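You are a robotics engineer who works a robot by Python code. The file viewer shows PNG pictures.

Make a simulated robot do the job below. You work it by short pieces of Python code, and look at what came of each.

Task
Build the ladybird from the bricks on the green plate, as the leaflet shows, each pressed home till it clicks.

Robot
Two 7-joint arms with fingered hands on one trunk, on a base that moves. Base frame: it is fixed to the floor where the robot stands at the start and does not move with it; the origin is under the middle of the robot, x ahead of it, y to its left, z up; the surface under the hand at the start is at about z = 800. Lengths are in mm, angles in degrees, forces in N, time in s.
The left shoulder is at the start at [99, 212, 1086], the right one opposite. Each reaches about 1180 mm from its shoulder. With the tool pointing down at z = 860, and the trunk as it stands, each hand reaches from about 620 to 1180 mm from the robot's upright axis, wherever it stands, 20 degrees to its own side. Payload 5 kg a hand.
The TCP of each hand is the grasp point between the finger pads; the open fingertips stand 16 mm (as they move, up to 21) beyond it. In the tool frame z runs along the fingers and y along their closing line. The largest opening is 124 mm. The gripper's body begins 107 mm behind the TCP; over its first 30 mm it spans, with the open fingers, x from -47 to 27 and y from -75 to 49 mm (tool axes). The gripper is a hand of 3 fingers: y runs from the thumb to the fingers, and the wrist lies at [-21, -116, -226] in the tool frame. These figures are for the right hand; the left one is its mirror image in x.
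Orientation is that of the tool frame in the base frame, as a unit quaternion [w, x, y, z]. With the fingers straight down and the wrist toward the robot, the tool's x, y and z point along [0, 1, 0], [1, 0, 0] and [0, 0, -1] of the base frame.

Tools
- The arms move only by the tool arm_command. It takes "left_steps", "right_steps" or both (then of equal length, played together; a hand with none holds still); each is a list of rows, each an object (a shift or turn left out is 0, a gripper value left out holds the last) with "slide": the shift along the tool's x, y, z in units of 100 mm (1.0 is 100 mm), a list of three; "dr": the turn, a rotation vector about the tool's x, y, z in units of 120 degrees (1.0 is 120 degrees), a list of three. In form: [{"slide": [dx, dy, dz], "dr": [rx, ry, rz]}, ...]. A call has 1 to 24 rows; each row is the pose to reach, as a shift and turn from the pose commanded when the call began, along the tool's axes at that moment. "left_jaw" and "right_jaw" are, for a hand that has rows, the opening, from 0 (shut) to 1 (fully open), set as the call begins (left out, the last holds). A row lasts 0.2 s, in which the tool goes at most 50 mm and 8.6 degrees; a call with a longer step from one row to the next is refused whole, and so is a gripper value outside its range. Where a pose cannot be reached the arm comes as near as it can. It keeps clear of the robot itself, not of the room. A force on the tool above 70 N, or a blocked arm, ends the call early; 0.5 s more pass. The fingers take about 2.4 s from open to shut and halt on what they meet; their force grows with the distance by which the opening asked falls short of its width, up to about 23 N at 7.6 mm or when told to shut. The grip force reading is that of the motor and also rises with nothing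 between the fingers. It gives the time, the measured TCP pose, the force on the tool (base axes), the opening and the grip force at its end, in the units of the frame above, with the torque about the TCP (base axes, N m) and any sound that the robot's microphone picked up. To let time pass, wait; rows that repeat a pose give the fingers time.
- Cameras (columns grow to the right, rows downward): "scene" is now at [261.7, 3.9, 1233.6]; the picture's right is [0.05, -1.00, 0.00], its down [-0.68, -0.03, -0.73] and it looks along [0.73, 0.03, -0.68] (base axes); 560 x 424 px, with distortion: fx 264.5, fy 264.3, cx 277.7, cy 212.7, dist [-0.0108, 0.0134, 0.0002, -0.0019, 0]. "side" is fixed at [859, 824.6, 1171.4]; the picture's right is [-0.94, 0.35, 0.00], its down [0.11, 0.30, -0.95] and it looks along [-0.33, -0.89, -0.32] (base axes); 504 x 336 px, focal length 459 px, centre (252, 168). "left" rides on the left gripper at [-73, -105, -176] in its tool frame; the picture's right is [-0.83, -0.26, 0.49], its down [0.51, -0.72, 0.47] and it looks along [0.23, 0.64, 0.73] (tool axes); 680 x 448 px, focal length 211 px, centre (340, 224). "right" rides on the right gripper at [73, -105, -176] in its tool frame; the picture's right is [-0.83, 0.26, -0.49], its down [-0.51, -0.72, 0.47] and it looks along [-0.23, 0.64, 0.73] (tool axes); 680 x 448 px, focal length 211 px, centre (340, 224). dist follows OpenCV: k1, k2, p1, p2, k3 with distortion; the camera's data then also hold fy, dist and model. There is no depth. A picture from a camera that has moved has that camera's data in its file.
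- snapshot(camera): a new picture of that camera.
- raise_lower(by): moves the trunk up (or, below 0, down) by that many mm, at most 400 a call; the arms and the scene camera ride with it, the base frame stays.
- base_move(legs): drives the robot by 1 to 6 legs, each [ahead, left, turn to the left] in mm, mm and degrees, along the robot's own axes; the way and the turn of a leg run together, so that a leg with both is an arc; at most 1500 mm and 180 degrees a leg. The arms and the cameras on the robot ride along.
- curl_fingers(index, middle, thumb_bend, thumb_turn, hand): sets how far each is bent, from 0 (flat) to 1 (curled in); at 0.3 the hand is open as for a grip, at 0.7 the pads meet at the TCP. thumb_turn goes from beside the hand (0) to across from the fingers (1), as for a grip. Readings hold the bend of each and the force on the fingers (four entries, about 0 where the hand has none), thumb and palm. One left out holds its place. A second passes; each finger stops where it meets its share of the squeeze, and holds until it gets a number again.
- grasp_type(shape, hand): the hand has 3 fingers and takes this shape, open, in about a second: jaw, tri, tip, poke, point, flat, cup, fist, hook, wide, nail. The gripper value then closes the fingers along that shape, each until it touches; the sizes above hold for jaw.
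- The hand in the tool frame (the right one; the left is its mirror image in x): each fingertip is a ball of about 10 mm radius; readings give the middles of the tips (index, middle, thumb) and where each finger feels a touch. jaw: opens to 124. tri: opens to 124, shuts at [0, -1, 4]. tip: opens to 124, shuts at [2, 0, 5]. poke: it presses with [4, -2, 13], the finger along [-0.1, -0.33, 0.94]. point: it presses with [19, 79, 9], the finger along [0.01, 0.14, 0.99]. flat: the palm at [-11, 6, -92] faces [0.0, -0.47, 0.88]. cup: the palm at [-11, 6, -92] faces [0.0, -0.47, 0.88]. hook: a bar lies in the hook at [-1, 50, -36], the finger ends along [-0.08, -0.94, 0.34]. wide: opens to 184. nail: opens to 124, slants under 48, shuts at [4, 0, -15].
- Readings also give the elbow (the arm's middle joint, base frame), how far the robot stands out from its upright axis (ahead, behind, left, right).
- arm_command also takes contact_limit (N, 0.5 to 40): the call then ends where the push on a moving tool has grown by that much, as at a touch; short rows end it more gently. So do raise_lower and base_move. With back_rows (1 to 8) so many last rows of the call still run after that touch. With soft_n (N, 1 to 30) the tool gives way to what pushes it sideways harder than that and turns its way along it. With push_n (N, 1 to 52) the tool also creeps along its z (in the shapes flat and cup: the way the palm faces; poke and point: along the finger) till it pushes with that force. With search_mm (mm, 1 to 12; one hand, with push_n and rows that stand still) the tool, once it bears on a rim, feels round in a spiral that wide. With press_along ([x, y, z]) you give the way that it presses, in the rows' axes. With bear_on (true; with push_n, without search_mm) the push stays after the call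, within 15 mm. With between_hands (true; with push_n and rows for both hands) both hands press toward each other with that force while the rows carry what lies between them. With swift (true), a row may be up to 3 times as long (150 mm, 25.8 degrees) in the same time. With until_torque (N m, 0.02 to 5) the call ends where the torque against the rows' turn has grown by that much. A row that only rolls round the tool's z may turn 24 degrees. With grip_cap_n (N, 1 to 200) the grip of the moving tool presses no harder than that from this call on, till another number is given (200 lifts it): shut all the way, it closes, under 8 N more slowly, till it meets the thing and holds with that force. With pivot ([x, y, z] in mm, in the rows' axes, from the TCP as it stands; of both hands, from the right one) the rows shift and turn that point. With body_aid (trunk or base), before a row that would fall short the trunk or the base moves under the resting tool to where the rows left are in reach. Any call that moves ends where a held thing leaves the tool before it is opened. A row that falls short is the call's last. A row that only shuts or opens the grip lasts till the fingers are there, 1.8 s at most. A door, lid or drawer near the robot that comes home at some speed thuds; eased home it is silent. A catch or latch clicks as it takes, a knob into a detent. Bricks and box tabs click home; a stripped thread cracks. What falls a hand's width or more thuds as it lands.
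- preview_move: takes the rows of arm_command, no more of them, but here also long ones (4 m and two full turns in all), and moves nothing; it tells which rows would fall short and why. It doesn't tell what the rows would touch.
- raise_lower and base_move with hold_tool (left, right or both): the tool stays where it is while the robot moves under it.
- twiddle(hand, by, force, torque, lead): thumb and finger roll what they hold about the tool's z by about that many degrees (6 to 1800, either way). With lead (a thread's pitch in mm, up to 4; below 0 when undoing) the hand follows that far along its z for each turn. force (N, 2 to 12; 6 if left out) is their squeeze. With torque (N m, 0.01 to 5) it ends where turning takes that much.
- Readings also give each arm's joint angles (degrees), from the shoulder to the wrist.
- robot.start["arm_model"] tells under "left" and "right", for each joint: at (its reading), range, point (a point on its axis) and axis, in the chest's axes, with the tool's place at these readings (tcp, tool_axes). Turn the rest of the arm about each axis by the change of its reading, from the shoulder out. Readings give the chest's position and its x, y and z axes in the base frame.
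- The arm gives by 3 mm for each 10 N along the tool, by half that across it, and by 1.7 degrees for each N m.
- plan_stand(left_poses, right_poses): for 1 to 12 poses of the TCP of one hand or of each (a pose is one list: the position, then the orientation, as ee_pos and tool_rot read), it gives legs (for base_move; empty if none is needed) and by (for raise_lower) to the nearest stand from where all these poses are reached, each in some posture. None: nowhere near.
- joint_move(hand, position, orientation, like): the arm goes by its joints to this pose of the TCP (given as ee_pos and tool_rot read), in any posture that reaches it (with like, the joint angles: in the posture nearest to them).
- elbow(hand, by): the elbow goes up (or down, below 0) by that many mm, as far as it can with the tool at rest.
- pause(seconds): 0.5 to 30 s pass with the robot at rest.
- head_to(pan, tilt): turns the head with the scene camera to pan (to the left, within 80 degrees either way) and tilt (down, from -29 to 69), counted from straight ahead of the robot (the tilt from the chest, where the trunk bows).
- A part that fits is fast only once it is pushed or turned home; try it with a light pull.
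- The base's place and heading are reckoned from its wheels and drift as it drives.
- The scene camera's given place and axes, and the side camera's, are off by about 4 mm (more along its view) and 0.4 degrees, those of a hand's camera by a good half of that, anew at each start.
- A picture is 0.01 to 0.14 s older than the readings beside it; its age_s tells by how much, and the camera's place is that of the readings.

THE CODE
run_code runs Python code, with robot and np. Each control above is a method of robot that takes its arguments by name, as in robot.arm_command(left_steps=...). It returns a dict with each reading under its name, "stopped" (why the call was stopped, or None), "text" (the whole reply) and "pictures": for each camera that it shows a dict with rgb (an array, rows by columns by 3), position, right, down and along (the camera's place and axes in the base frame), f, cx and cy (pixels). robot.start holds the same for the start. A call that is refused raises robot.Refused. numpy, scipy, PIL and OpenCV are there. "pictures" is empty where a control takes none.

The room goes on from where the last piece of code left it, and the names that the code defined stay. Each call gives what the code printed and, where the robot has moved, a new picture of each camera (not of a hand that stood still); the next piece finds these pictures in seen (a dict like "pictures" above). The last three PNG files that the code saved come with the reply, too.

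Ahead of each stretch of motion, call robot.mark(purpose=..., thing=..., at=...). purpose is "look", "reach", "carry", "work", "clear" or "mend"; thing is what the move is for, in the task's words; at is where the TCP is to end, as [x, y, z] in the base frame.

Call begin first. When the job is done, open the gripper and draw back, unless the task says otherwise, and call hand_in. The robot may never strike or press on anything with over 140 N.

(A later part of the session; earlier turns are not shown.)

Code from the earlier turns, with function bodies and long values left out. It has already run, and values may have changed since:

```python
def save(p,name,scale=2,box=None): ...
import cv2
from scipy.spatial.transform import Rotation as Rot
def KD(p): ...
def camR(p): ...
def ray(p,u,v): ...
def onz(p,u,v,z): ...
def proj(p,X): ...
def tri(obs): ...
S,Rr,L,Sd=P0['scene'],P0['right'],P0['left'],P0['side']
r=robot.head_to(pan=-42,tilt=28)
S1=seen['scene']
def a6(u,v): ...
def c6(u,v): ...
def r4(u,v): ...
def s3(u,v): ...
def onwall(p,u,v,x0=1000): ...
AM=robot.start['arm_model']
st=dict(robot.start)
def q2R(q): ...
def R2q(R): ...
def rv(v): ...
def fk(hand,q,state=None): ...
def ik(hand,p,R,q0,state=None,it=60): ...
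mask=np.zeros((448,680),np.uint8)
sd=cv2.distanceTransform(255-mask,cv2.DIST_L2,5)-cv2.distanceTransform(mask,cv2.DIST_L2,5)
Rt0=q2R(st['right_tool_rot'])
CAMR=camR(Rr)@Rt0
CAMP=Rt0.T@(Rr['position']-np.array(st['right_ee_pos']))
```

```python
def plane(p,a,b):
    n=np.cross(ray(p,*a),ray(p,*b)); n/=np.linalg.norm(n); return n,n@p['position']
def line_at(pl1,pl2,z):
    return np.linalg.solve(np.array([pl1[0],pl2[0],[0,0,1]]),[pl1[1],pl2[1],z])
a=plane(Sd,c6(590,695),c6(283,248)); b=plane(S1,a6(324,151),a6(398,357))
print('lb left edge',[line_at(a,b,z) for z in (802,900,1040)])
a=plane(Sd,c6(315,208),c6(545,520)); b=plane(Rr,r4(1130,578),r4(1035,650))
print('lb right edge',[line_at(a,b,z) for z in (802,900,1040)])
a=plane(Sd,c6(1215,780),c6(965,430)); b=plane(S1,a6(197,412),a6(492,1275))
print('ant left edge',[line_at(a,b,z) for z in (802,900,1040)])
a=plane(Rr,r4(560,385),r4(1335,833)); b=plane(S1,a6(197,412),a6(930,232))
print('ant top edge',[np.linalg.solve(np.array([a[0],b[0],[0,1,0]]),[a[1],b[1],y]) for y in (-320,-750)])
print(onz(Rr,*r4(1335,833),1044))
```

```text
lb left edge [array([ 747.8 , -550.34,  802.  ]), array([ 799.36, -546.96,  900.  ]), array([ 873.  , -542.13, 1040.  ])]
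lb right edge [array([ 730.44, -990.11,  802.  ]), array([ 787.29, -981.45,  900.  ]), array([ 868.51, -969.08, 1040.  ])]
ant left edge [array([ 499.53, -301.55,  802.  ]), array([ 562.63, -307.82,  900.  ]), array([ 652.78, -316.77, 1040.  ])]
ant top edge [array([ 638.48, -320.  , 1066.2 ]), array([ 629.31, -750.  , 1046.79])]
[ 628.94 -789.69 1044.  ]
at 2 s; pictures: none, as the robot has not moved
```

```python
from scipy.spatial import ConvexHull
from scipy.optimize import minimize
from scipy.ndimage import map_coordinates
def hull(pts): return ConvexHull(np.array(pts,float)).equations
OBS={'ant':hull([(497,-298,800),(692,-305,800),(655,-305,1062),(635,-305,1062),(475,-800,800),(670,-810,800),(640,-810,1062),(620,-810,1062)]),
 'lb':hull([(747,-532,800),(937,-540,800),(905,-540,1065),(885,-540,1065),(728,-995,800),(920,-1000,800),(890,-1000,1065),(870,-1000,1065)]),
 'wall':np.array([[-1,0.047,0,1000.]]),
 'table':hull([(365+0.047*y+dx,y,z) for y in (-1400,1200) for dx in (0,700) for z in (0,803)]),
 'shelf':hull([(x,y,z) for x in (735,1000) for y in (-230,-1150) for z in (1380,1700)]),
 'bracket':hull([(x,y,z) for (x,z) in ((800,1380),(1000,1380),(1000,1230),(950,1230)) for y in (-300,-1150)]),
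}
def sdist(X,names=None):
    X=np.atleast_2d(X); return {k:(X@E[:,:3].T+E[:,3]).max(1) for k,E in OBS.items() if names is None or k in names}
HS=np.array([(9,71,4,12),(-16,72,5,12),(0,-72,2,12),(-3,72,-30,26),(-3,55,-70,28),(0,-68,-40,18),(0,-50,-80,25),(-5,0,-100,42),(-10,-25,-140,50),(73,-105,-186,35)],float)
def spheres(hand,q,state=None):
    p,R,pts,ax=fk(hand,q,state)
    hs=HS.copy()
    if hand=='left': hs[:,0]*=-1
    C=list(p+hs[:,:3]@R.T); r_=list(hs[:,3])
    C+= [pts[5],pts[6],pts[3],pts[4],0.6*pts[4]+0.4*pts[5],0.3*pts[4]+0.7*pts[5],0.5*(pts[2]+pts[3]),0.25*pts[2]+0.75*pts[3]]
    r_+=[65,50,65,60,88,70,70,65]
    return np.array(C),np.array(r_),p,R
def clear(hand,q,state=None,names=None):
    C,r_,p,R=spheres(hand,q,state)
    d=sdist(C,names); return {k:(round(float((v-r_).min())),int((v-r_).argmin())) for k,v in d.items()}
LB0=np.array([748,-548,802.]); LBu=np.array([-15,-440,0.]); LBu/=np.linalg.norm(LBu); LBv=np.array([130,-4,238.]); LBv/=np.linalg.norm(LBv)
def camof(p,R):
    Rc=CAMR@R.T
    return dict(position=p+R@CAMP,right=Rc[0],down=Rc[1],along=Rc[2],f=211.1,cx=340,cy=224)
def view(p,R,UV):
    X=LB0+UV[:,:1]*LBu+UV[:,1:]*LBv
    Rc=CAMR@R.T; o=p+R@CAMP
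    def pr(X):
        c=(X-o)@Rc.T; z=np.maximum(c[:,2:],5); return c[:,:2]/z*211.1+[340,224]
    a=pr(X); J=np.stack([pr(X+LBu)-a,pr(X+LBv)-a],-1); s=np.linalg.svd(J,compute_uv=False)
    ac=np.clip(a,[0,0],[679,447]); m=map_coordinates(sd,[ac[:,1],ac[:,0]],order=1)-np.linalg.norm(a-ac,axis=1)
    return s,m,a
q0=np.array(st['right_joint angles']); lo,hi=np.array(AM['right']['range']).T
def cost(q,UV,qref):
    C,r_,p,R=spheres('right',q)
    pen=sum((np.maximum(0,45-(v-r_))**2).sum() for v in sdist(C).values())
    s,m,a=view(p,R,UV)
    return -np.log(s[:,1]+1e-3).mean()+0.002*pen+0.0005*(np.maximum(0,6-m)**2).sum()+3e-6*((q-qref)**2).sum()
def grid(u0,u1,v0,v1): return np.array([(u,v) for u in np.linspace(u0,u1,4) for v in np.linspace(v0,v1,4)])
rng=np.random.default_rng(0)
def best(UV,qref,n=10):
    out=[]
    for i in range(n):
        c=LB0+UV.mean(0)[0]*LBu+UV.mean(0)[1]*LBv
        R=rv(rng.normal(size=3)*0.5)@rv([0,0,-0.8])@Rt0
        p=c+np.array([-110,0,220])-R@CAMP
        qi,e=ik('right',p,R,qref)
        o=minimize(cost,qi,args=(UV,qref),method='L-BFGS-B',bounds=list(zip(lo+4,hi-4)),options=dict(maxiter=80,eps=1e-2))
        out.append((o.fun,o.x))
    out.sort(key=lambda t:t[0]); return out
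import time; t0=time.time()
for nm,UV in (('all',grid(10,430,10,265)),('L',grid(10,220,10,265)),('R',grid(220,430,10,265))):
    o=best(UV,q0,6)
    for f_,q in o[:3]:
        p,R,pts,ax=fk('right',q); s,m,a=view(p,R,UV)
        print(nm,round(f_,2),q.round(0),'tcp',p.round(0),'cam',(p+R@CAMP).round(0),'z',R[:,2],'y',R[:,1],'res',s[:,1].min().round(2),s[:,1].mean().round(2),'m',m.min().round(0),clear('right',q))
    globals()['opt_'+nm]=o
print(time.time()-t0)
```

```text
all 0.41 [  68.  111.  -34.  107. -152.   12. -168.] tcp [ 720. -731. 1134.] cam [ 519. -658. 1102.] z [ 0.68 -0.66 -0.32] y [0.73 0.65 0.21] res 0.42 0.73 m 5.0 {'ant': (44, 2), 'lb': (117, 0), 'wall': (179, 1), 'table': (266, 9), 'shelf': (147, 8), 'bracket': (159, 1)}
all 0.69 [ 105.  100.  -44.   87.  -91.   99. -141.] tcp [ 491. -777. 1071.] cam [ 508. -726. 1280.] z [-0.16  0.37 -0.91] y [ 0.63 -0.68 -0.39] res 0.3 0.53 m 5.0 {'ant': (46, 0), 'lb': (271, 0), 'wall': (396, 3), 'table': (221, 1), 'shelf': (189, 9), 'bracket': (233, 9)}
all 0.76 [ 100.   87.  -24.   74. -109.   74. -168.] tcp [ 646. -885. 1183.] cam [ 541. -763. 1327.] z [ 0.3  -0.05 -0.95] y [ 0.82 -0.49  0.28] res 0.3 0.5 m 2.0 {'ant': (86, 2), 'lb': (195, 0), 'wall': (235, 0), 'table': (217, 16), 'shelf': (79, 7), 'bracket': (146, 4)}
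L 0.35 [  95.   82.  -35.   93. -132.   67. -144.] tcp [ 769. -747. 1076.] cam [ 668. -595. 1192.] z [ 0.3  -0.25 -0.92] y [ 0.81 -0.44  0.39] res 0.42 0.75 m 4.0 {'ant': (44, 5), 'lb': (44, 0), 'wall': (119, 0), 'table': (196, 12), 'shelf': (74, 10), 'bracket': (132, 4)}
L 0.36 [  97.   76.  -27.   79. -125.   74. -157.] tcp [ 764. -803. 1084.] cam [ 674. -671. 1230.] z [ 0.22 -0.11 -0.97] y [ 0.83 -0.5   0.24] res 0.42 0.74 m 5.0 {'ant': (45, 5), 'lb': (44, 0), 'wall': (118, 3), 'table': (181, 12), 'shelf': (62, 10), 'bracket': (129, 4)}
L 0.39 [  98.   77.  -37.   93. -141.   81. -138.] tcp [ 760. -745. 1058.] cam [ 702. -575. 1178.] z [ 0.16 -0.31 -0.94] y [ 0.74 -0.59  0.32] res 0.34 0.76 m 3.0 {'ant': (43, 5), 'lb': (44, 0), 'wall': (131, 3), 'table': (182, 12), 'shelf': (80, 10), 'bracket': (149, 4)}
R 0.2 [ 156.   84. -111.   61. -107.   48. -163.] tcp [ 708. -986.  994.] cam [ 637. -835. 1131.] z [ 0.19 -0.19 -0.96] y [ 0.78 -0.57  0.26] res 0.45 0.92 m 5.0 {'ant': (45, 9), 'lb': (49, 0), 'wall': (170, 3), 'table': (158, 2), 'shelf': (134, 10), 'bracket': (233, 4)}
R 0.22 [  65.   78.   -4.   53.  -97.   70. -167.] tcp [ 651. -940.  893.] cam [ 584. -890. 1093.] z [ 0.19  0.37 -0.91] y [ 0.75 -0.65 -0.11] res 0.52 0.87 m 5.0 {'ant': (49, 9), 'lb': (44, 0), 'wall': (230, 3), 'table': (59, 1), 'shelf': (213, 10), 'bracket': (314, 9)}
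R 0.22 [ 162.   88. -115.   67. -114.   50. -157.] tcp [ 686. -983.  999.] cam [ 617. -827. 1132.] z [ 0.2  -0.22 -0.95] y [ 0.74 -0.6   0.3 ] res 0.46 0.9 m 5.0 {'ant': (45, 9), 'lb': (74, 0), 'wall': (195, 3), 'table': (161, 2), 'shelf': (134, 10), 'bracket': (246, 4)}
20.020030736923218
at 2 s; pictures: none, as the robot has not moved
```

```python
def fkb(hand,Q,state=None):
    state=state or st; m=AM[hand]; N=len(Q)
    R=np.tile(np.array(state['chest axes']).T,(N,1,1)); t=np.tile(np.array(state['chest position'],float),(N,1)); pts=[]
    for i in range(7):
        a=np.array(m['axis'][i]); a=a/np.linalg.norm(a); p=np.array(m['point'][i])
        pts.append(R@p+t)
        Ri=Rot.from_rotvec(np.radians(Q[:,i]-m['at'][i])[:,None]*a).as_matrix()
        t=np.einsum('nij,nj->ni',R,p-Ri@p)+t; R=R@Ri
    return R@np.array(m['tcp'])+t,R@np.array(m['tool_axes']).T,np.stack(pts,1)
def costb(Q,UV,qref,cl=35,wq=2e-6,state=None):
    p,R,pts=fkb('right',Q,state)
    C=p[:,None]+np.einsum('nij,kj->nki',R,HS[:,:3])
    A=np.stack([pts[:,5],pts[:,6],pts[:,3],pts[:,4],0.6*pts[:,4]+0.4*pts[:,5],0.3*pts[:,4]+0.7*pts[:,5],0.5*(pts[:,2]+pts[:,3]),0.25*pts[:,2]+0.75*pts[:,3]],1)
    C=np.concatenate([C,A],1); r_=np.r_[HS[:,3],[65,50,65,60,88,70,70,65]]
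    pen=0
    for E in OBS.values(): pen=pen+(np.maximum(0,cl-((C@E[:,:3].T+E[:,3]).max(-1)-r_))**2).sum(1)
    X=LB0+UV[:,:1]*LBu+UV[:,1:]*LBv
    Rc=CAMR@R.transpose(0,2,1); o=p+R@CAMP
    def pr(X):
        c=np.einsum('nij,nkj->nki',Rc,X[None]-o[:,None]); z=np.maximum(c[...,2:],5); return c[...,:2]/z*211.1+[340,224]
    a=pr(X); J=np.stack([pr(X+LBu)-a,pr(X+LBv)-a],-1); s=np.linalg.svd(J,compute_uv=False)
    ac=np.clip(a,[0,0],[679,447]); m=map_coordinates(sd,[ac[...,1],ac[...,0]],order=1)-np.linalg.norm(a-ac,axis=-1)
    # occlusion by ant's top edge
    tt=(645-X[None,:,0])/np.minimum(o[:,None,0]-X[None,:,0],-1); Y=X[None]+tt[...,None]*(o[:,None]-X[None])
    occ=np.where((tt<1)&(Y[...,1]>-800),np.maximum(0,1062-Y[...,2]),0)
    lim=(np.maximum(0,lo+5-Q)**2+np.maximum(0,Q-hi+5)**2).sum(1)
    return -np.log(np.minimum(s[...,1],1.8)+1e-3).mean(1)+0.002*pen+0.0005*(np.maximum(0,6-m)**2).sum(1)+0.0005*(occ**2).sum(1)+wq*((Q-qref)**2).sum(1)+0.1*lim
def cem(f,m,sig,it=70,N=200):
    m=np.array(m,float); Cv=np.eye(7)*sig**2; bestq=(1e9,None)
    for k in range(it):
        Q=rng.multivariate_normal(m,Cv,N); c=f(Q); i=np.argsort(c)[:25]
        if c[i[0]]<bestq[0]: bestq=(c[i[0]],Q[i[0]])
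        d=Q[i]-m; m=Q[i].mean(0); Cv=0.6*Cv+0.4*(d.T@d/len(d))+1e-4*np.eye(7)
    return bestq
def show(nm,f_,q,UV):
    p,R,pts,ax=fk('right',q); s,m,a=view(p,R,UV)
    print(nm,round(f_,2),q.round(0),'tcp',p.round(0),'cam',(p+R@CAMP).round(0),'z',R[:,2],'y',R[:,1],'elb',pts[3].round(0),'res',s[:,1].min().round(2),s[:,1].mean().round(2),s[:,0].mean().round(2),'m',m.min().round(0),min(v[0] for v in clear('right',q).values()))
t0=time.time(); OPT={}
for nm,UV in (('all',grid(20,420,20,250)),('L',grid(20,210,20,250)),('R',grid(230,420,20,250))):
    o=[]
    for i in range(6):
        c=LB0+UV.mean(0)[0]*LBu+UV.mean(0)[1]*LBv
        R=rv(rng.normal(size=3)*0.6)@rv([0,0,-0.8])@Rt0
        qi,e=ik('right',c+np.array([-110,0,220])-R@CAMP,R,q0)
        o.append(cem(lambda Q:costb(Q,UV,q0),qi,15))
    o.sort(key=lambda t:t[0]); OPT[nm]=o
    for f_,q in o[:5]: show(nm,f_,q,UV)
print(time.time()-t0)
```

```text
all 0.49 [100. 101. -45.  95. -85. 100. -61.] tcp [ 543. -726. 1039.] cam [ 562. -773. 1250.] z [ 0.43  0.48 -0.76] y [-0.33 -0.71 -0.63] elb [  49. -686. 1139.] res 0.38 0.66 1.16 m 5.0 35
all 0.49 [109.  95. -55.  73. -82.  99. -89.] tcp [ 557. -813. 1010.] cam [ 575. -887. 1212.] z [ 0.36  0.67 -0.65] y [-0.14 -0.65 -0.74] elb [  95. -691. 1109.] res 0.31 0.67 1.21 m 5.0 35
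all 0.49 [ 96.  96. -45.  73. -80.  98. -89.] tcp [ 557. -813. 1010.] cam [ 575. -887. 1212.] z [ 0.36  0.67 -0.65] y [-0.14 -0.65 -0.74] elb [  91. -690. 1120.] res 0.31 0.67 1.21 m 5.0 35
all 0.49 [ 85.  97. -36.  73. -77.  96. -89.] tcp [ 557. -813. 1010.] cam [ 575. -887. 1213.] z [ 0.36  0.67 -0.65] y [-0.14 -0.65 -0.74] elb [  87. -689. 1135.] res 0.31 0.67 1.21 m 5.0 35
all 0.54 [  92.   83.  -28.   62.  -96.  100. -164.] tcp [ 579. -836.  987.] cam [ 582. -814. 1202.] z [-0.23  0.46 -0.86] y [ 0.76 -0.46 -0.46] elb [ 178. -684. 1070.] res 0.38 0.62 1.0 m 5.0 35
L 0.16 [  99.   90.  -51.   85.  -97.   32. -167.] tcp [ 781. -777. 1061.] cam [ 613. -681. 1158.] z [ 0.55 -0.02 -0.83] y [ 0.81 -0.22  0.54] elb [ 131. -690. 1095.] res 0.71 0.88 1.19 m 5.0 34
L 0.16 [ 101.   90.  -53.   85.  -97.   32. -167.] tcp [ 781. -777. 1061.] cam [ 613. -681. 1158.] z [ 0.55 -0.02 -0.83] y [ 0.81 -0.22  0.54] elb [ 131. -690. 1095.] res 0.71 0.88 1.19 m 5.0 34
L 0.16 [  99.   90.  -51.   85.  -97.   32. -167.] tcp [ 781. -777. 1061.] cam [ 613. -681. 1158.] z [ 0.55 -0.02 -0.83] y [ 0.81 -0.22  0.54] elb [ 131. -690. 1095.] res 0.71 0.88 1.19 m 5.0 34
L 0.35 [ 107.   91.  -47.   97. -125.   83. -150.] tcp [ 631. -795. 1082.] cam [ 586. -629. 1213.] z [-0.01 -0.3  -0.95] y [ 0.83 -0.54  0.16] elb [ 120. -691. 1105.] res 0.43 0.74 1.23 m 4.0 35
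L 0.35 [  87.   96.  -31.   97. -120.   76. -144.] tcp [ 625. -801. 1079.] cam [ 577. -641. 1217.] z [ 0.05 -0.25 -0.97] y [ 0.79 -0.58  0.19] elb [  92. -689. 1132.] res 0.44 0.74 1.24 m 5.0 34
R 0.06 [  90.   90.  -56.   60.  -77.   22. -167.] tcp [ 715. -997.  941.] cam [ 587. -878. 1069.] z [ 0.58  0.03 -0.81] y [ 0.61 -0.67  0.42] elb [ 137. -690. 1083.] res 0.67 1.0 1.45 m 4.0 34
R 0.1 [  93.   91.  -61.   61.  -76.   34. -167.] tcp [ 674. -976.  891.] cam [ 572. -876. 1054.] z [ 0.4   0.13 -0.91] y [ 0.7  -0.68  0.21] elb [ 127. -691. 1089.] res 0.63 0.96 1.34 m 4.0 34
R 0.1 [ 106.   95.  -74.   66.  -87.   25. -167.] tcp [  653. -1011.   927.] cam [ 544. -875. 1054.] z [ 0.44 -0.1  -0.89] y [ 0.69 -0.59  0.41] elb [  94. -691. 1098.] res 0.66 0.96 1.45 m 5.0 34
R 0.11 [ 148.   83. -105.   57. -102.   44. -167.] tcp [ 719. -997.  983.] cam [ 639. -851. 1121.] z [ 0.24 -0.16 -0.96] y [ 0.77 -0.56  0.29] elb [ 189. -682. 1112.] res 0.52 0.98 1.57 m 6.0 34
R 0.11 [  44.   82.    6.   59.  -95.   50. -167.] tcp [ 670. -973.  891.] cam [ 578. -877. 1062.] z [ 0.33  0.15 -0.93] y [ 0.73 -0.67  0.15] elb [ 143. -686. 1026.] res 0.61 0.96 1.35 m 4.0 35
20.471455097198486
at 2 s; pictures: none, as the robot has not moved
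```

```python
from scipy.spatial.transform import Slerp
CMD={h:(np.array(robot.start[h+'_ee_pos'],float),q2R(robot.start[h+'_tool_rot'])) for h in ('left','right')}
def meas(h,s=None):
    s=s or st; return np.array(s[h+'_ee_pos'],float),q2R(s[h+'_tool_rot'])
def dense(p0,R0,wps,rad=40):
    # polyline through waypoints, smoothed so that the corners are rounded
    Ps=[p0]+[np.array(w[0],float) for w in wps]; Rs=[R0]+[w[1] for w in wps]
    P=[p0];Rq=[R0]
    def lerp(i,t): return Ps[i]+(Ps[i+1]-Ps[i])*t, Rs[i]@rv(Rot.from_matrix(Rs[i].T@Rs[i+1]).as_rotvec()*t)
    def mix(a,b,t): return a[0]+(b[0]-a[0])*t, a[1]@rv(Rot.from_matrix(a[1].T@b[1]).as_rotvec()*t)
    Ls=[max(np.linalg.norm(Ps[i+1]-Ps[i]),1e-3) for i in range(len(wps))]
    ta=0
    for i in range(len(wps)):
        last=i==len(wps)-1
        rr=wps[i][2] if len(wps[i])>2 else rad
        tb=1 if last else 1-min(0.5,rr/Ls[i])
        for t in np.linspace(ta,tb,30)[1:]:
            a=lerp(i,t);P.append(a[0]);Rq.append(a[1])
        if not last:
            ta=min(0.5,rr/Ls[i+1]); A=lerp(i,tb);B=(Ps[i+1],Rs[i+1]);C=lerp(i+1,ta)
            for t in np.linspace(0,1,20)[1:]:
                a=mix(mix(A,B,t),mix(B,C,t),t);P.append(a[0]);Rq.append(a[1])
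    return np.array(P),Rot.from_matrix(np.array(Rq))
def sample(p0,R0,wps,step=46,ang=8.0,rad=40,n=None,ease=True):
    P,Rq=dense(p0,R0,wps,rad)
    c=np.r_[0,np.cumsum(np.maximum(np.maximum(np.linalg.norm(np.diff(P,axis=0),axis=1)/step,np.degrees((Rq[:-1].inv()*Rq[1:]).magnitude())/ang),1e-7))]
    N=max(1,int(np.ceil(c[-1])))
    def prof(N):
        w=np.ones(N)
        if ease and N>=3: w[0]=0.55;w[-1]=0.4
        if ease and N>=6: w[-2]=0.8
        return w
    while prof(N).sum()<c[-1]: N+=1
    if n: N=max(N,n)
    w=prof(N); s=np.minimum(np.cumsum(w)/w.sum()*c[-1],c[-1])
    sl=Slerp(c,Rq)
    return [(np.array([np.interp(x,c,P[:,k]) for k in range(3)]),sl(x).as_matrix()) for x in s]
def torows(h,poses):
    p0,R0=CMD[h]
    return [{'slide':[float(x) for x in R0.T@(p-p0)/100],'dr':[float(x) for x in np.degrees(Rot.from_matrix(R0.T@R).as_rotvec())/120]} for p,R in poses]
def plan(h,wps,**k): return sample(*CMD[h],wps,**k)
def check(h,poses,names=None,verbose=False):
    q=np.array(st[h+'_joint angles']); worst={}
    for p,R in poses:
        q,e=ik(h,p,R,q); c=clear(h,q,None,names)
        if verbose: print(p.round(0),q.round(0),round(e,1),min(c.items(),key=lambda t:t[1]))
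        for k,v in c.items(): worst[k]=min(worst.get(k,(1e9,)),v)
    return worst,q.round(0),round(e,1)
LOG=[]
def upd(r):
    st.update({k:v for k,v in r.items() if k!='pictures'}); LOG.append(r); return r
def brief(r,h='right'):
    p,R=meas(h,r)
    extra=[l for l in r['text'].split('\n') if not (l.startswith(('left_','right_','t:','trunk','robot x','stands','chest','head')))]
    print('t',r['t'],h,'p',p,'err',p-CMD[h][0],'rot err',np.degrees(Rot.from_matrix(R@CMD[h][1].T).as_rotvec()),'F',r[h+'_contact_force'],'M',r[h+'_moment'],'w',r[h+'_grip_width'],'g',r[h+'_grasp_force'],'\n   q',r[h+'_joint angles'],'elb',r[h+'_elbow'],'stopped',r['stopped'],extra)
def run(h,poses,jaw=None,quiet=False,**k):
    a={h+'_steps':torows(h,poses)}
    if jaw is not None: a[h+'_jaw']=float(jaw)
    r=upd(robot.arm_command(**a,**k))
    if r['stopped'] or 'push_n' in k or 'soft_n' in k: CMD[h]=meas(h)
    else: CMD[h]=poses[-1]
    if not quiet: brief(r,h)
    return r
def frame(z,y):
    z=np.array(z,float); z/=np.linalg.norm(z); y=np.array(y,float); y-=z*(y@z); y/=np.linalg.norm(y); return np.array([np.cross(y,z),y,z]).T
RL=frame((0.55,-0.02,-0.83),(0.81,-0.22,0.54))
ps=plan('right',[((700,-470,1135),rv(0.6*Rot.from_matrix(RL@Rt0.T).as_rotvec())@Rt0),((765,-700,1105),RL)],rad=100)
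print(len(ps),check('right',ps,verbose=True))
print(robot.preview_move(right_steps=torows('right',ps))['text'])
```

```text
[ 652. -272. 1111.] [ 112.   56.  -36.  123. -110.  109. -129.] 0.0 ('ant', (56, 3))
[ 662. -314. 1116.] [ 109.   61.  -34.  123. -112.  104. -132.] 0.0 ('ant', (48, 2))
[ 672. -356. 1121.] [ 106.   66.  -31.  122. -113.   98. -135.] 0.0 ('ant', (38, 2))
[ 683. -398. 1126.] [ 102.   71.  -29.  121. -114.   91. -137.] 0.0 ('ant', (33, 2))
[ 693. -440. 1129.] [  98.   76.  -27.  119. -114.   84. -139.] 0.0 ('ant', (32, 2))
[ 704. -483. 1129.] [  94.   81.  -25.  117. -114.   75. -141.] 0.0 ('ant', (28, 2))
[ 716. -525. 1127.] [  89.   85.  -25.  114. -113.   66. -142.] 0.0 ('ant', (23, 2))
[ 727. -567. 1122.] [  86.   89.  -26.  110. -113.   58. -143.] 0.0 ('ant', (16, 2))
[ 739. -608. 1117.] [  84.   92.  -27.  107. -111.   50. -145.] 0.0 ('ant', (22, 2))
[ 751. -650. 1112.] [  83.   93.  -29.  102. -110.   44. -147.] 0.0 ('ant', (32, 5))
[ 760. -683. 1107.] [  82.   93.  -30.   98. -109.   39. -149.] 0.0 ('ant', (26, 5))
[ 765. -700. 1105.] [  82.   93.  -31.   96. -108.   37. -151.] 0.0 ('ant', (31, 5))
12 ({'ant': (16, 2), 'lb': (71, 0), 'wall': (128, 0), 'table': (175, 12), 'shelf': (74, 8), 'bracket': (119, 3)}, array([  82.,   93.,  -31.,   96., -108.,   37., -151.]), np.float64(0.0))
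every row is in reach
right fingertips at the last pose, as now bent (base frame): [[828.0, -708.0, 1141.0], [824.0, -732.0, 1138.0], [709.0, -685.0, 1064.0]]
at 2 s; pictures: scene, side
```

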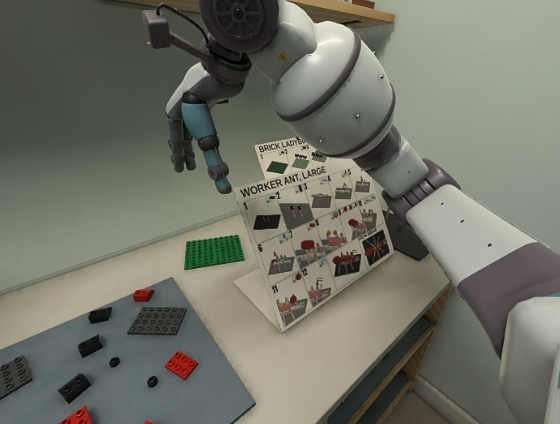

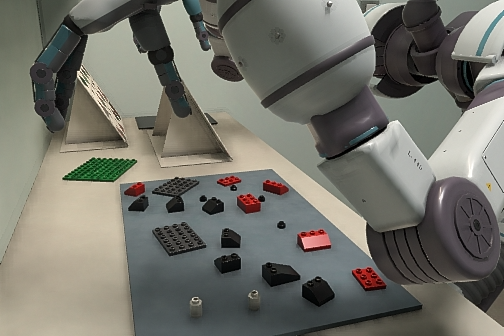

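```python
ps=plan('right',[((755,-430,1135),rv(0.6*Rot.from_matrix(RL@Rt0.T).as_rotvec())@Rt0),((788,-710,1105),RL)],rad=100)
c=check('right',ps); print(len(ps),c)
assert min(v[0] for v in c[0].values())>35
robot.mark(purpose='look',thing='leaflet',at=[788,-710,1105])
r=run('right',ps,contact_limit=None) if False else run('right',ps)
V1=r['pictures']['right']; save(V1,'a.png',2.5)
```

```text
12 ({'ant': (30, 2), 'lb': (61, 1), 'wall': (105, 0), 'table': (169, 12), 'shelf': (74, 8), 'bracket': (102, 3)}, array([  82.,   88.,  -27.,   92., -109.,   41., -155.]), np.float64(0.0))
Traceback (most recent call last):
  File "code10", line 4, in <module>
    assert min(v[0] for v in c[0].values())>35
           ^^^^^^^^^^^^^^^^^^^^^^^^^^^^^^^^^^^
AssertionError
at 2 s; pictures: none, as the robot has not moved
```

```python
ps=plan('right',[((765,-420,1145),rv(0.55*Rot.from_matrix(RL@Rt0.T).as_rotvec())@Rt0),((788,-710,1108),RL)],rad=100)
c=check('right',ps); print(len(ps),c)
assert min(v[0] for v in c[0].values())>35
robot.mark(purpose='look',thing='leaflet',at=[788,-710,1108])
r=run('right',ps)
V1=r['pictures']['right']; save(V1,'a.png',2.5)
```

```text
13 ({'ant': (36, 2), 'lb': (64, 1), 'wall': (105, 0), 'table': (169, 12), 'shelf': (62, 11), 'bracket': (90, 4)}, array([  82.,   87.,  -27.,   92., -109.,   41., -156.]), np.float64(0.0))
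t 4.5 right p [ 790.5 -711.4 1106.1] err [ 2.5 -1.4 -1.9] rot err [0.01 0.26 0.12] F [-0.4, -0.3, 0.1] M [-0.02, -0.01, -0.02] w 123.7 g 0.1 
   q [92.5, 87.9, -38.0, 91.6, -108.3, 40.4, -155.8] elb [147.3, -690.6, 1088.7] stopped None ["right joints allow a turn about the tool's z of: [340.0, 0.0]"]
Traceback (most recent call last):
  File "code11", line 7, in <module>
    V1=r['pictures']['right']; save(V1,'a.png',2.5)
       ~~~~~~~~~~~~~^^^^^^^^^
KeyError: 'right'
at 5 s; pictures: scene, right, side
```

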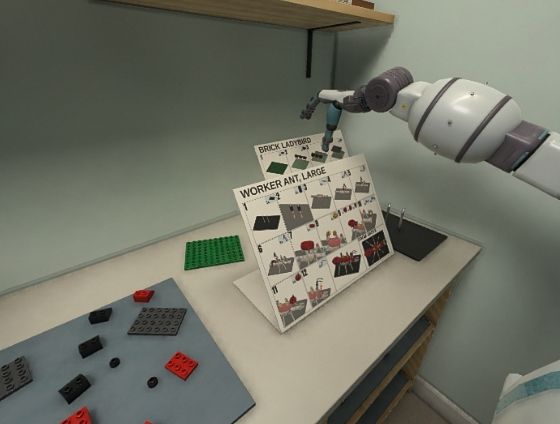

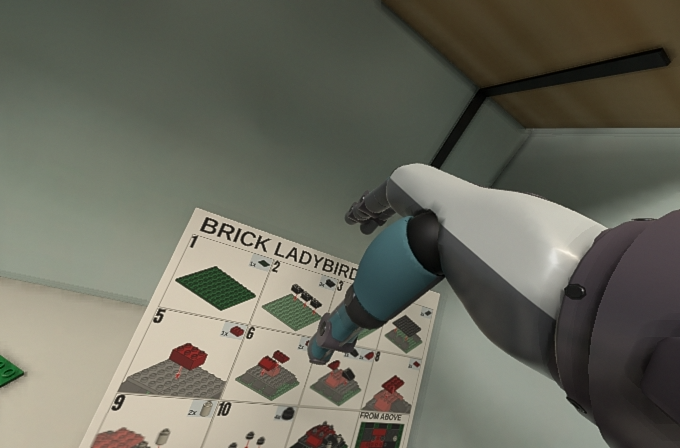

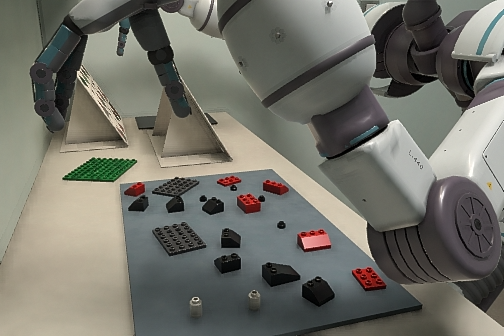

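```python
V1=seen['right']; S2=seen['scene']
save(V1,'a.png',4,(60,190,460,448))
save(S2,'b.png',8,(220,70,420,230))
print(V1['position'], meas('right')[0]+meas('right')[1]@CAMP)
```

```text
[ 620.8 -612.8 1203.8] [ 622.75 -615.38 1203.34]
at 5 s; pictures: a.png, b.png
```

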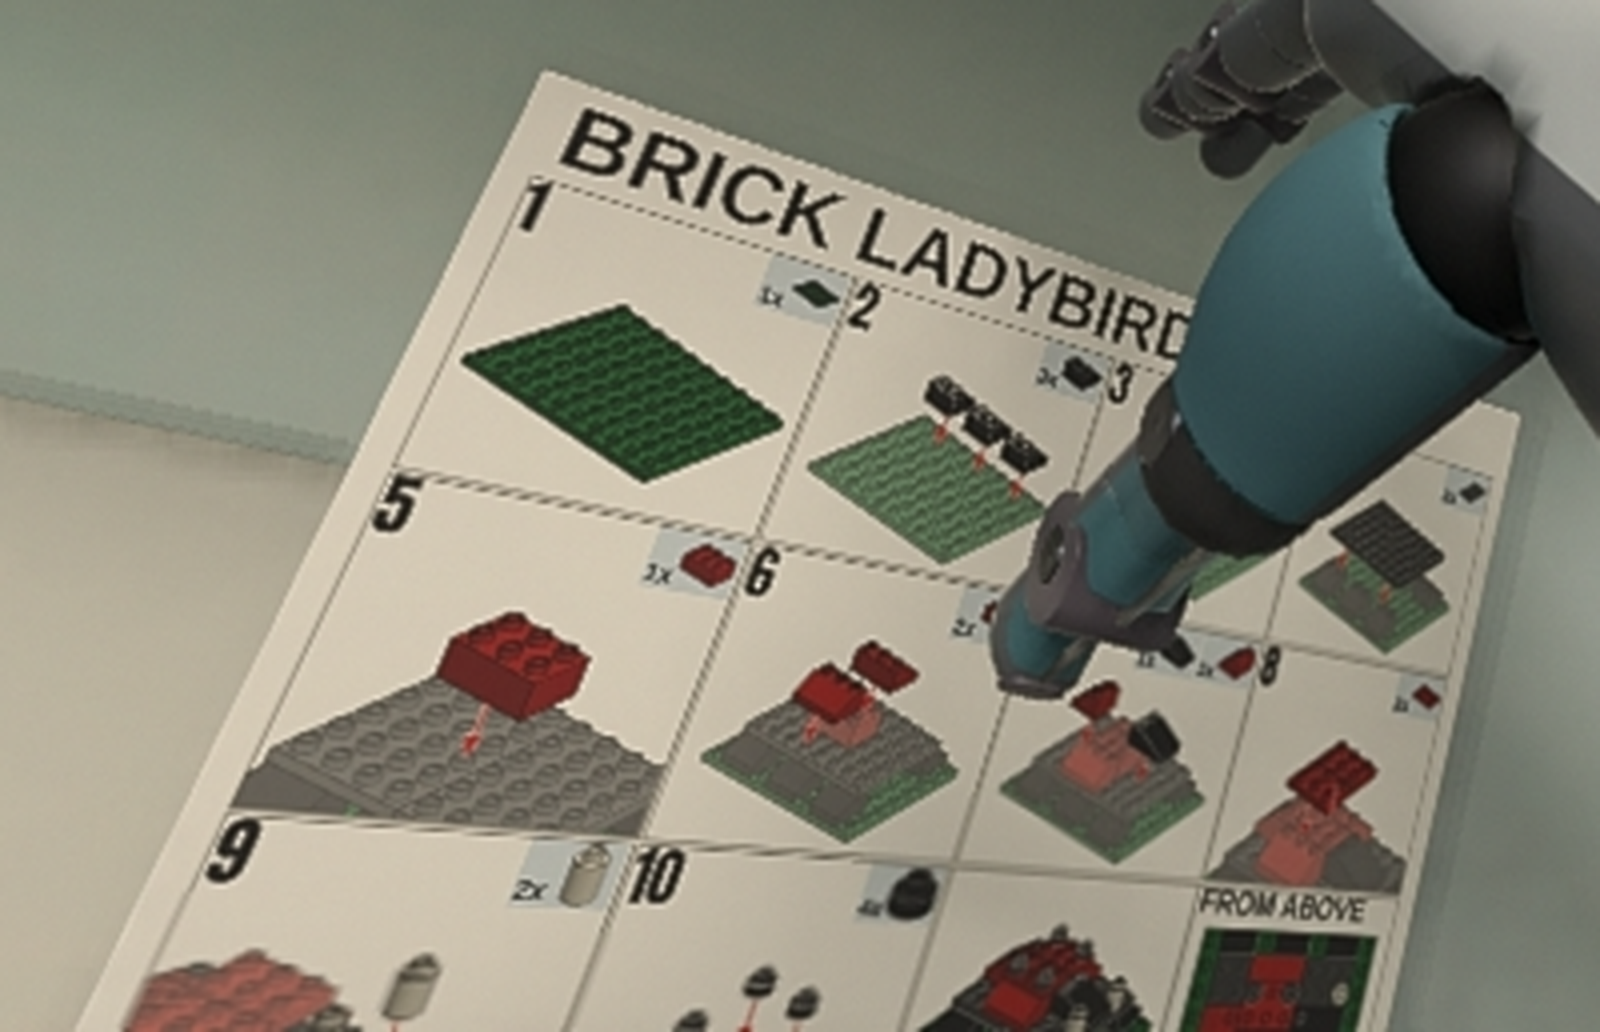

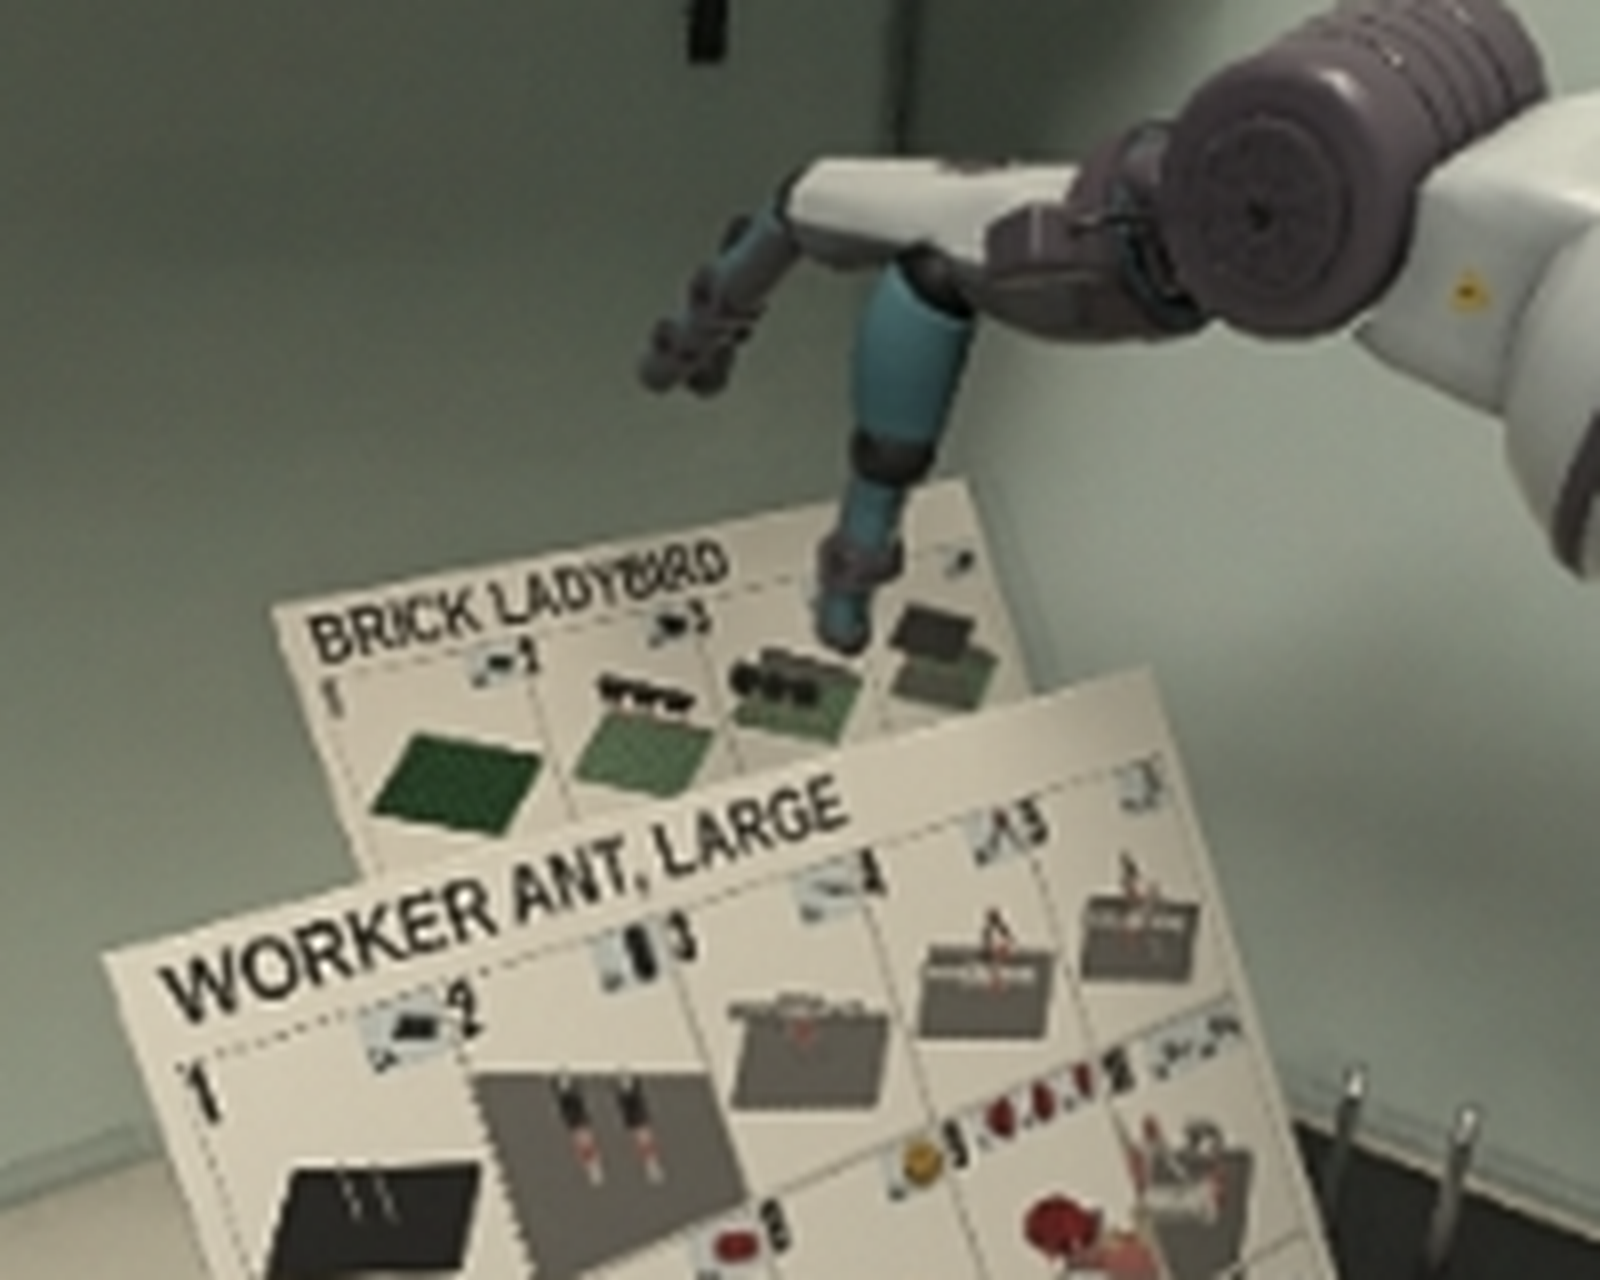

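```python
def b8(u,v): return (220+u/8-.5,70+v/8-.5)
def v4(u,v): return (60+u/4-.5,190+v/4-.5)
TL=tri([(S2,*b8(271,606)),(V1,*v4(545,70))]); TR=tri([(S2,*b8(964,478)),(V1,*v4(1520,412))]); print(TL,TR)
print('ant TR',tri([(S2,*b8(1150,662)),(Rr,*r4(1335,833))]))
a=plane(V1,v4(545,70),v4(78,1030)); b=plane(Sd,c6(590,695),c6(283,248))
print('left',[line_at(a,b,z) for z in (802,900,1040)])
a=plane(V1,v4(1520,412),v4(1408,1030)); b=plane(Rr,r4(1130,578),r4(1035,650))
print('right',[line_at(a,b,z) for z in (802,900,1040)])
print('green',tri([(V1,24,373),(S,*s3(1350,560))]))
print('bracket',tri([(V1,482,93),(S2,310,31)]),tri([(V1,668,57),(S2,360,22)]))
print('shelf corner', tri([(V1,528,128),(S2,352,27)]))
```

```text
(array([ 899.51, -551.42, 1060.91]), [array([-0.07, -0.14]), array([-0.07,  0.37])]) (array([  906.43, -1010.06,  1050.63]), [array([0.76, 0.07]), array([-1.3, -1.1])])
ant TR (array([ 619.4 , -717.14, 1068.64]), [array([ 0.67, -1.19]), array([-3.32, -1.32])])
left [array([ 747.48, -545.09,  802.  ]), array([ 799.44, -548.34,  900.  ]), array([ 873.67, -552.98, 1040.  ])]
right [array([ 730.19, -989.69,  802.  ]), array([ 795.7 , -995.28,  900.  ]), array([  889.3 , -1003.25,  1040.  ])]
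green (array([ 856.87, -439.92,  796.52]), [array([ 0.56, -2.79]), array([0.51, 1.  ])])
bracket (array([ 963.59, -863.5 , 1384.6 ]), [array([-4.  ,  0.98]), array([ 1.43, -1.03])]) (array([ 767.99, -851.87, 1385.37]), [array([-2.76, -0.44]), array([0.57, 0.03])])
shelf corner (array([ 896.91, -958.01, 1383.37]), [array([22.03, -2.25]), array([-7.36,  4.05])])
at 5 s; pictures: none, as the robot has not moved
```

```python
LB0=np.array([747,-545,802.]); LBu=np.array([-15,-450,0.]); LBu/=np.linalg.norm(LBu); LBv=np.array([153,-5,258.]); LBv/=np.linalg.norm(LBv)
OBS['lb']=hull([(747,-540,800),(937,-545,800),(910,-545,1065),(897,-545,1065),(728,-1000,800),(920,-1008,800),(895,-1008,1065),(882,-1008,1065)])
OBS['ant']=hull([(497,-298,800),(692,-305,800),(660,-305,1068),(638,-305,1068),(477,-735,800),(672,-745,800),(640,-745,1068),(618,-745,1068)])
OBS['bracket']=hull([(x,y,z) for (x,z) in ((760,1380),(760,1365),(1000,1380),(1000,1230),(950,1230)) for y in (-840,-880)])
def rect(p,u0,u1,v0,v1,s,O=None,U=None,V=None,interp=cv2.INTER_CUBIC):
    O=LB0 if O is None else O; U=LBu if U is None else U; V=LBv if V is None else V
    uu,vv=np.meshgrid(np.arange(u0,u1,1/s),np.arange(v1,v0,-1/s))
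    X=O+uu[...,None]*U+vv[...,None]*V
    c=(X-p['position'])@camR(p).T; x=c[...,0]/c[...,2]; y=c[...,1]/c[...,2]
    if 'dist' in p:
        k1,k2,p1,p2,k3=p['dist']; r2=x*x+y*y; f=1+k1*r2+k2*r2*r2
        x,y=x*f+2*p1*x*y+p2*(r2+2*x*x),y*f+p1*(r2+2*y*y)+2*p2*x*y
    return cv2.remap(p['rgb'],(x*p['f']+p['cx']-.5).astype('f4'),(y*p.get('fy',p['f'])+p['cy']-.5).astype('f4'),interp)
save(rect(V1,-10,470,0,310,3.5),'a.png',1)
qn=np.array(st['right_joint angles'])
def costb2(Q,UV,qref,cl=30):
    return costb(Q,UV,qref,cl,wq=1e-5)
OPT={}
for nm,UV in (('L',grid(20,220,20,250)),('Mtop',grid(130,330,110,250)),('R',grid(240,430,20,250)),('Rbot',grid(240,430,15,90)),('Lbot',grid(20,220,15,90)),('Rtop',grid(240,430,110,250))):
    o=[cem(lambda Q:costb2(Q,UV,qn),qn,s_) for s_ in (8,15,25)]
    o.sort(key=lambda t:t[0]); OPT[nm]=o
    for f_,q in o[:2]: show(nm,f_,q,UV)
```

```text
L 0.07 [  86.   92.  -46.   81.  -96.   33. -151.] tcp [ 751. -830.  992.] cam [ 615. -733. 1130.] z [ 0.48  0.1  -0.87] y [ 0.77 -0.52  0.36] elb [ 119. -691. 1104.] res 0.69 0.95 1.34 m 5.0 29
L 0.07 [  85.   92.  -45.   81.  -96.   33. -151.] tcp [ 751. -830.  992.] cam [ 615. -733. 1130.] z [ 0.48  0.1  -0.87] y [ 0.77 -0.52  0.36] elb [ 119. -691. 1104.] res 0.69 0.95 1.34 m 5.0 29
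Mtop -0.03 [  85.   89.  -43.   74. -110.   27. -137.] tcp [ 771. -902. 1006.] cam [ 638. -778. 1123.] z [ 0.6  -0.01 -0.8 ] y [ 0.62 -0.63  0.47] elb [ 139. -690. 1088.] res 0.72 1.07 1.57 m 5.0 30
Mtop -0.03 [  94.   84.  -41.   72. -117.   59. -159.] tcp [ 726. -901.  975.] cam [ 653. -759. 1122.] z [ 0.15 -0.15 -0.98] y [ 0.82 -0.53  0.2 ] elb [ 178. -684. 1070.] res 0.63 1.08 1.64 m 5.0 30
R -0.03 [  81.   90.  -48.   67. -112.   26. -143.] tcp [ 713. -990.  920.] cam [ 613. -842. 1042.] z [ 0.44 -0.16 -0.88] y [ 0.64 -0.63  0.43] elb [ 135. -690. 1086.] res 0.64 1.09 1.73 m 6.0 29
R -0.03 [  82.   90.  -49.   67. -112.   25. -142.] tcp [ 712. -991.  919.] cam [ 612. -843. 1041.] z [ 0.44 -0.15 -0.88] y [ 0.64 -0.63  0.43] elb [ 134. -690. 1087.] res 0.64 1.09 1.73 m 6.0 29
Rbot -0.11 [  83.   88.  -47.   65. -113.   47. -163.] tcp [ 651. -995.  857.] cam [ 603. -840. 1000.] z [ 0.02 -0.23 -0.97] y [ 0.82 -0.55  0.14] elb [ 150. -688. 1074.] res 0.67 1.2 1.85 m 5.0 30
Rbot -0.11 [  83.   88.  -47.   65. -113.   47. -163.] tcp [ 651. -995.  857.] cam [ 603. -840. 1000.] z [ 0.02 -0.23 -0.97] y [ 0.82 -0.56  0.14] elb [ 150. -688. 1074.] res 0.67 1.2 1.85 m 5.0 30
Lbot 0.07 [  89.   90.  -43.   89. -104.   30. -167.] tcp [ 788. -749. 1044.] cam [ 616. -650. 1131.] z [ 0.54 -0.09 -0.84] y [ 0.83 -0.11  0.55] elb [ 133. -690. 1096.] res 0.74 0.94 1.38 m 4.0 29
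Lbot 0.07 [  88.   90.  -43.   89. -103.   30. -167.] tcp [ 788. -749. 1044.] cam [ 616. -650. 1131.] z [ 0.54 -0.09 -0.84] y [ 0.83 -0.11  0.55] elb [ 133. -690. 1096.] res 0.74 0.94 1.38 m 5.0 29
Rtop -0.08 [  86.   87.  -44.   65. -117.   38. -149.] tcp [ 719. -988.  941.] cam [ 635. -835. 1068.] z [ 0.34 -0.19 -0.92] y [ 0.68 -0.63  0.38] elb [ 157. -688. 1073.] res 0.68 1.16 1.77 m 6.0 30
Rtop -0.08 [  86.   86.  -44.   65. -117.   38. -149.] tcp [ 720. -988.  941.] cam [ 636. -834. 1068.] z [ 0.34 -0.19 -0.92] y [ 0.68 -0.63  0.38] elb [ 157. -688. 1073.] res 0.67 1.16 1.78 m 6.0 30
at 5 s; pictures: a.png
```

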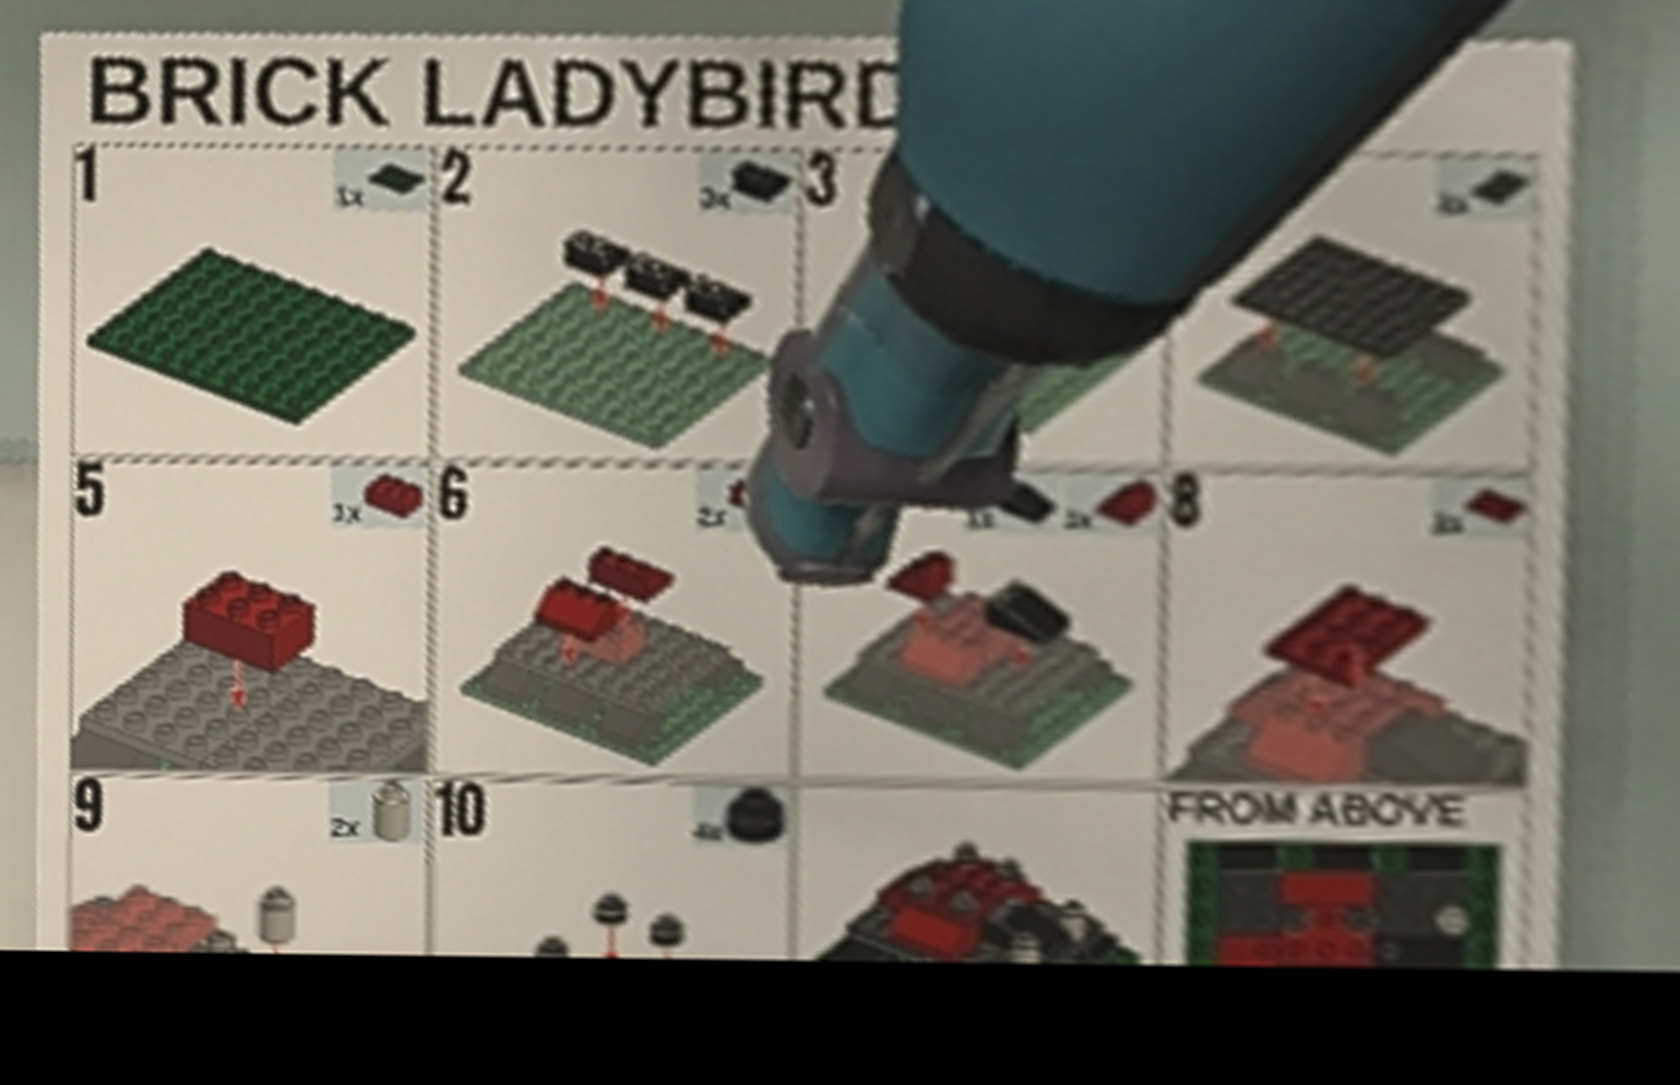

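```python
UV=grid(25,290,15,235); fA,qA=min([cem(lambda Q:costb2(Q,UV,qn,40),qn,s_) for s_ in (8,15)],key=lambda t:t[0]); show('A',fA,qA,UV)
UV=grid(235,420,15,235); fB,qB=min([cem(lambda Q:costb2(Q,UV,qA,40),qA,s_) for s_ in (8,15)],key=lambda t:t[0]); show('B',fB,qB,UV)
pA,RA=fk('right',qA)[:2]; pB,RB=fk('right',qB)[:2]
ps=plan('right',[(pA,RA)],step=35)
c=check('right',ps,verbose=True); print(c)
ps2=sample(pA,RA,[(pB,RB)],step=35); print(check('right',ps+ps2))
```

```text
A 0.2 [  88.   90.  -43.   74.  -87.   39. -163.] tcp [ 745. -855. 1009.] cam [ 609. -765. 1150.] z [ 0.46  0.13 -0.88] y [ 0.8  -0.49  0.34] elb [ 132. -690. 1096.] res 0.6 0.85 1.16 m 4.0 40
B -0.02 [  81.   92.  -51.   66. -102.   25. -152.] tcp [ 693. -994.  912.] cam [ 591. -852. 1039.] z [ 0.42 -0.13 -0.9 ] y [ 0.68 -0.61  0.4 ] elb [ 124. -691. 1096.] res 0.67 1.07 1.65 m 6.0 39
[ 784. -724. 1099.] [  92.   89.  -39.   91. -107.   39. -155.] 0.0 ('ant', (46, 6))
[ 776. -749. 1081.] [  91.   90.  -40.   88. -103.   38. -156.] 0.0 ('ant', (35, 6))
[ 769. -774. 1064.] [  90.   91.  -40.   86. -100.   38. -157.] 0.0 ('ant', (28, 6))
[ 762. -799. 1047.] [  89.   91.  -41.   82.  -96.   37. -159.] 0.0 ('ant', (21, 6))
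[ 754. -825. 1030.] [  88.   91.  -42.   79.  -92.   38. -161.] 0.0 ('ant', (32, 11))
[ 748. -845. 1016.] [  88.   91.  -43.   76.  -89.   38. -162.] 0.0 ('lb', (41, 0))
[ 745. -855. 1009.] [  88.   90.  -43.   74.  -87.   38. -163.] 0.2 ('lb', (40, 0))
({'ant': (21, 6), 'lb': (40, 0), 'wall': (108, 0), 'table': (167, 2), 'shelf': (107, 10), 'bracket': (101, 4)}, array([  88.,   90.,  -43.,   74.,  -87.,   38., -163.]), np.float64(0.2))
({'ant': (21, 6), 'lb': (39, 0), 'wall': (108, 0), 'table': (66, 2), 'shelf': (107, 10), 'bracket': (101, 4)}, array([  81.,   92.,  -50.,   66., -102.,   25., -152.]), np.float64(0.2))
at 5 s; pictures: none, as the robot has not moved
```

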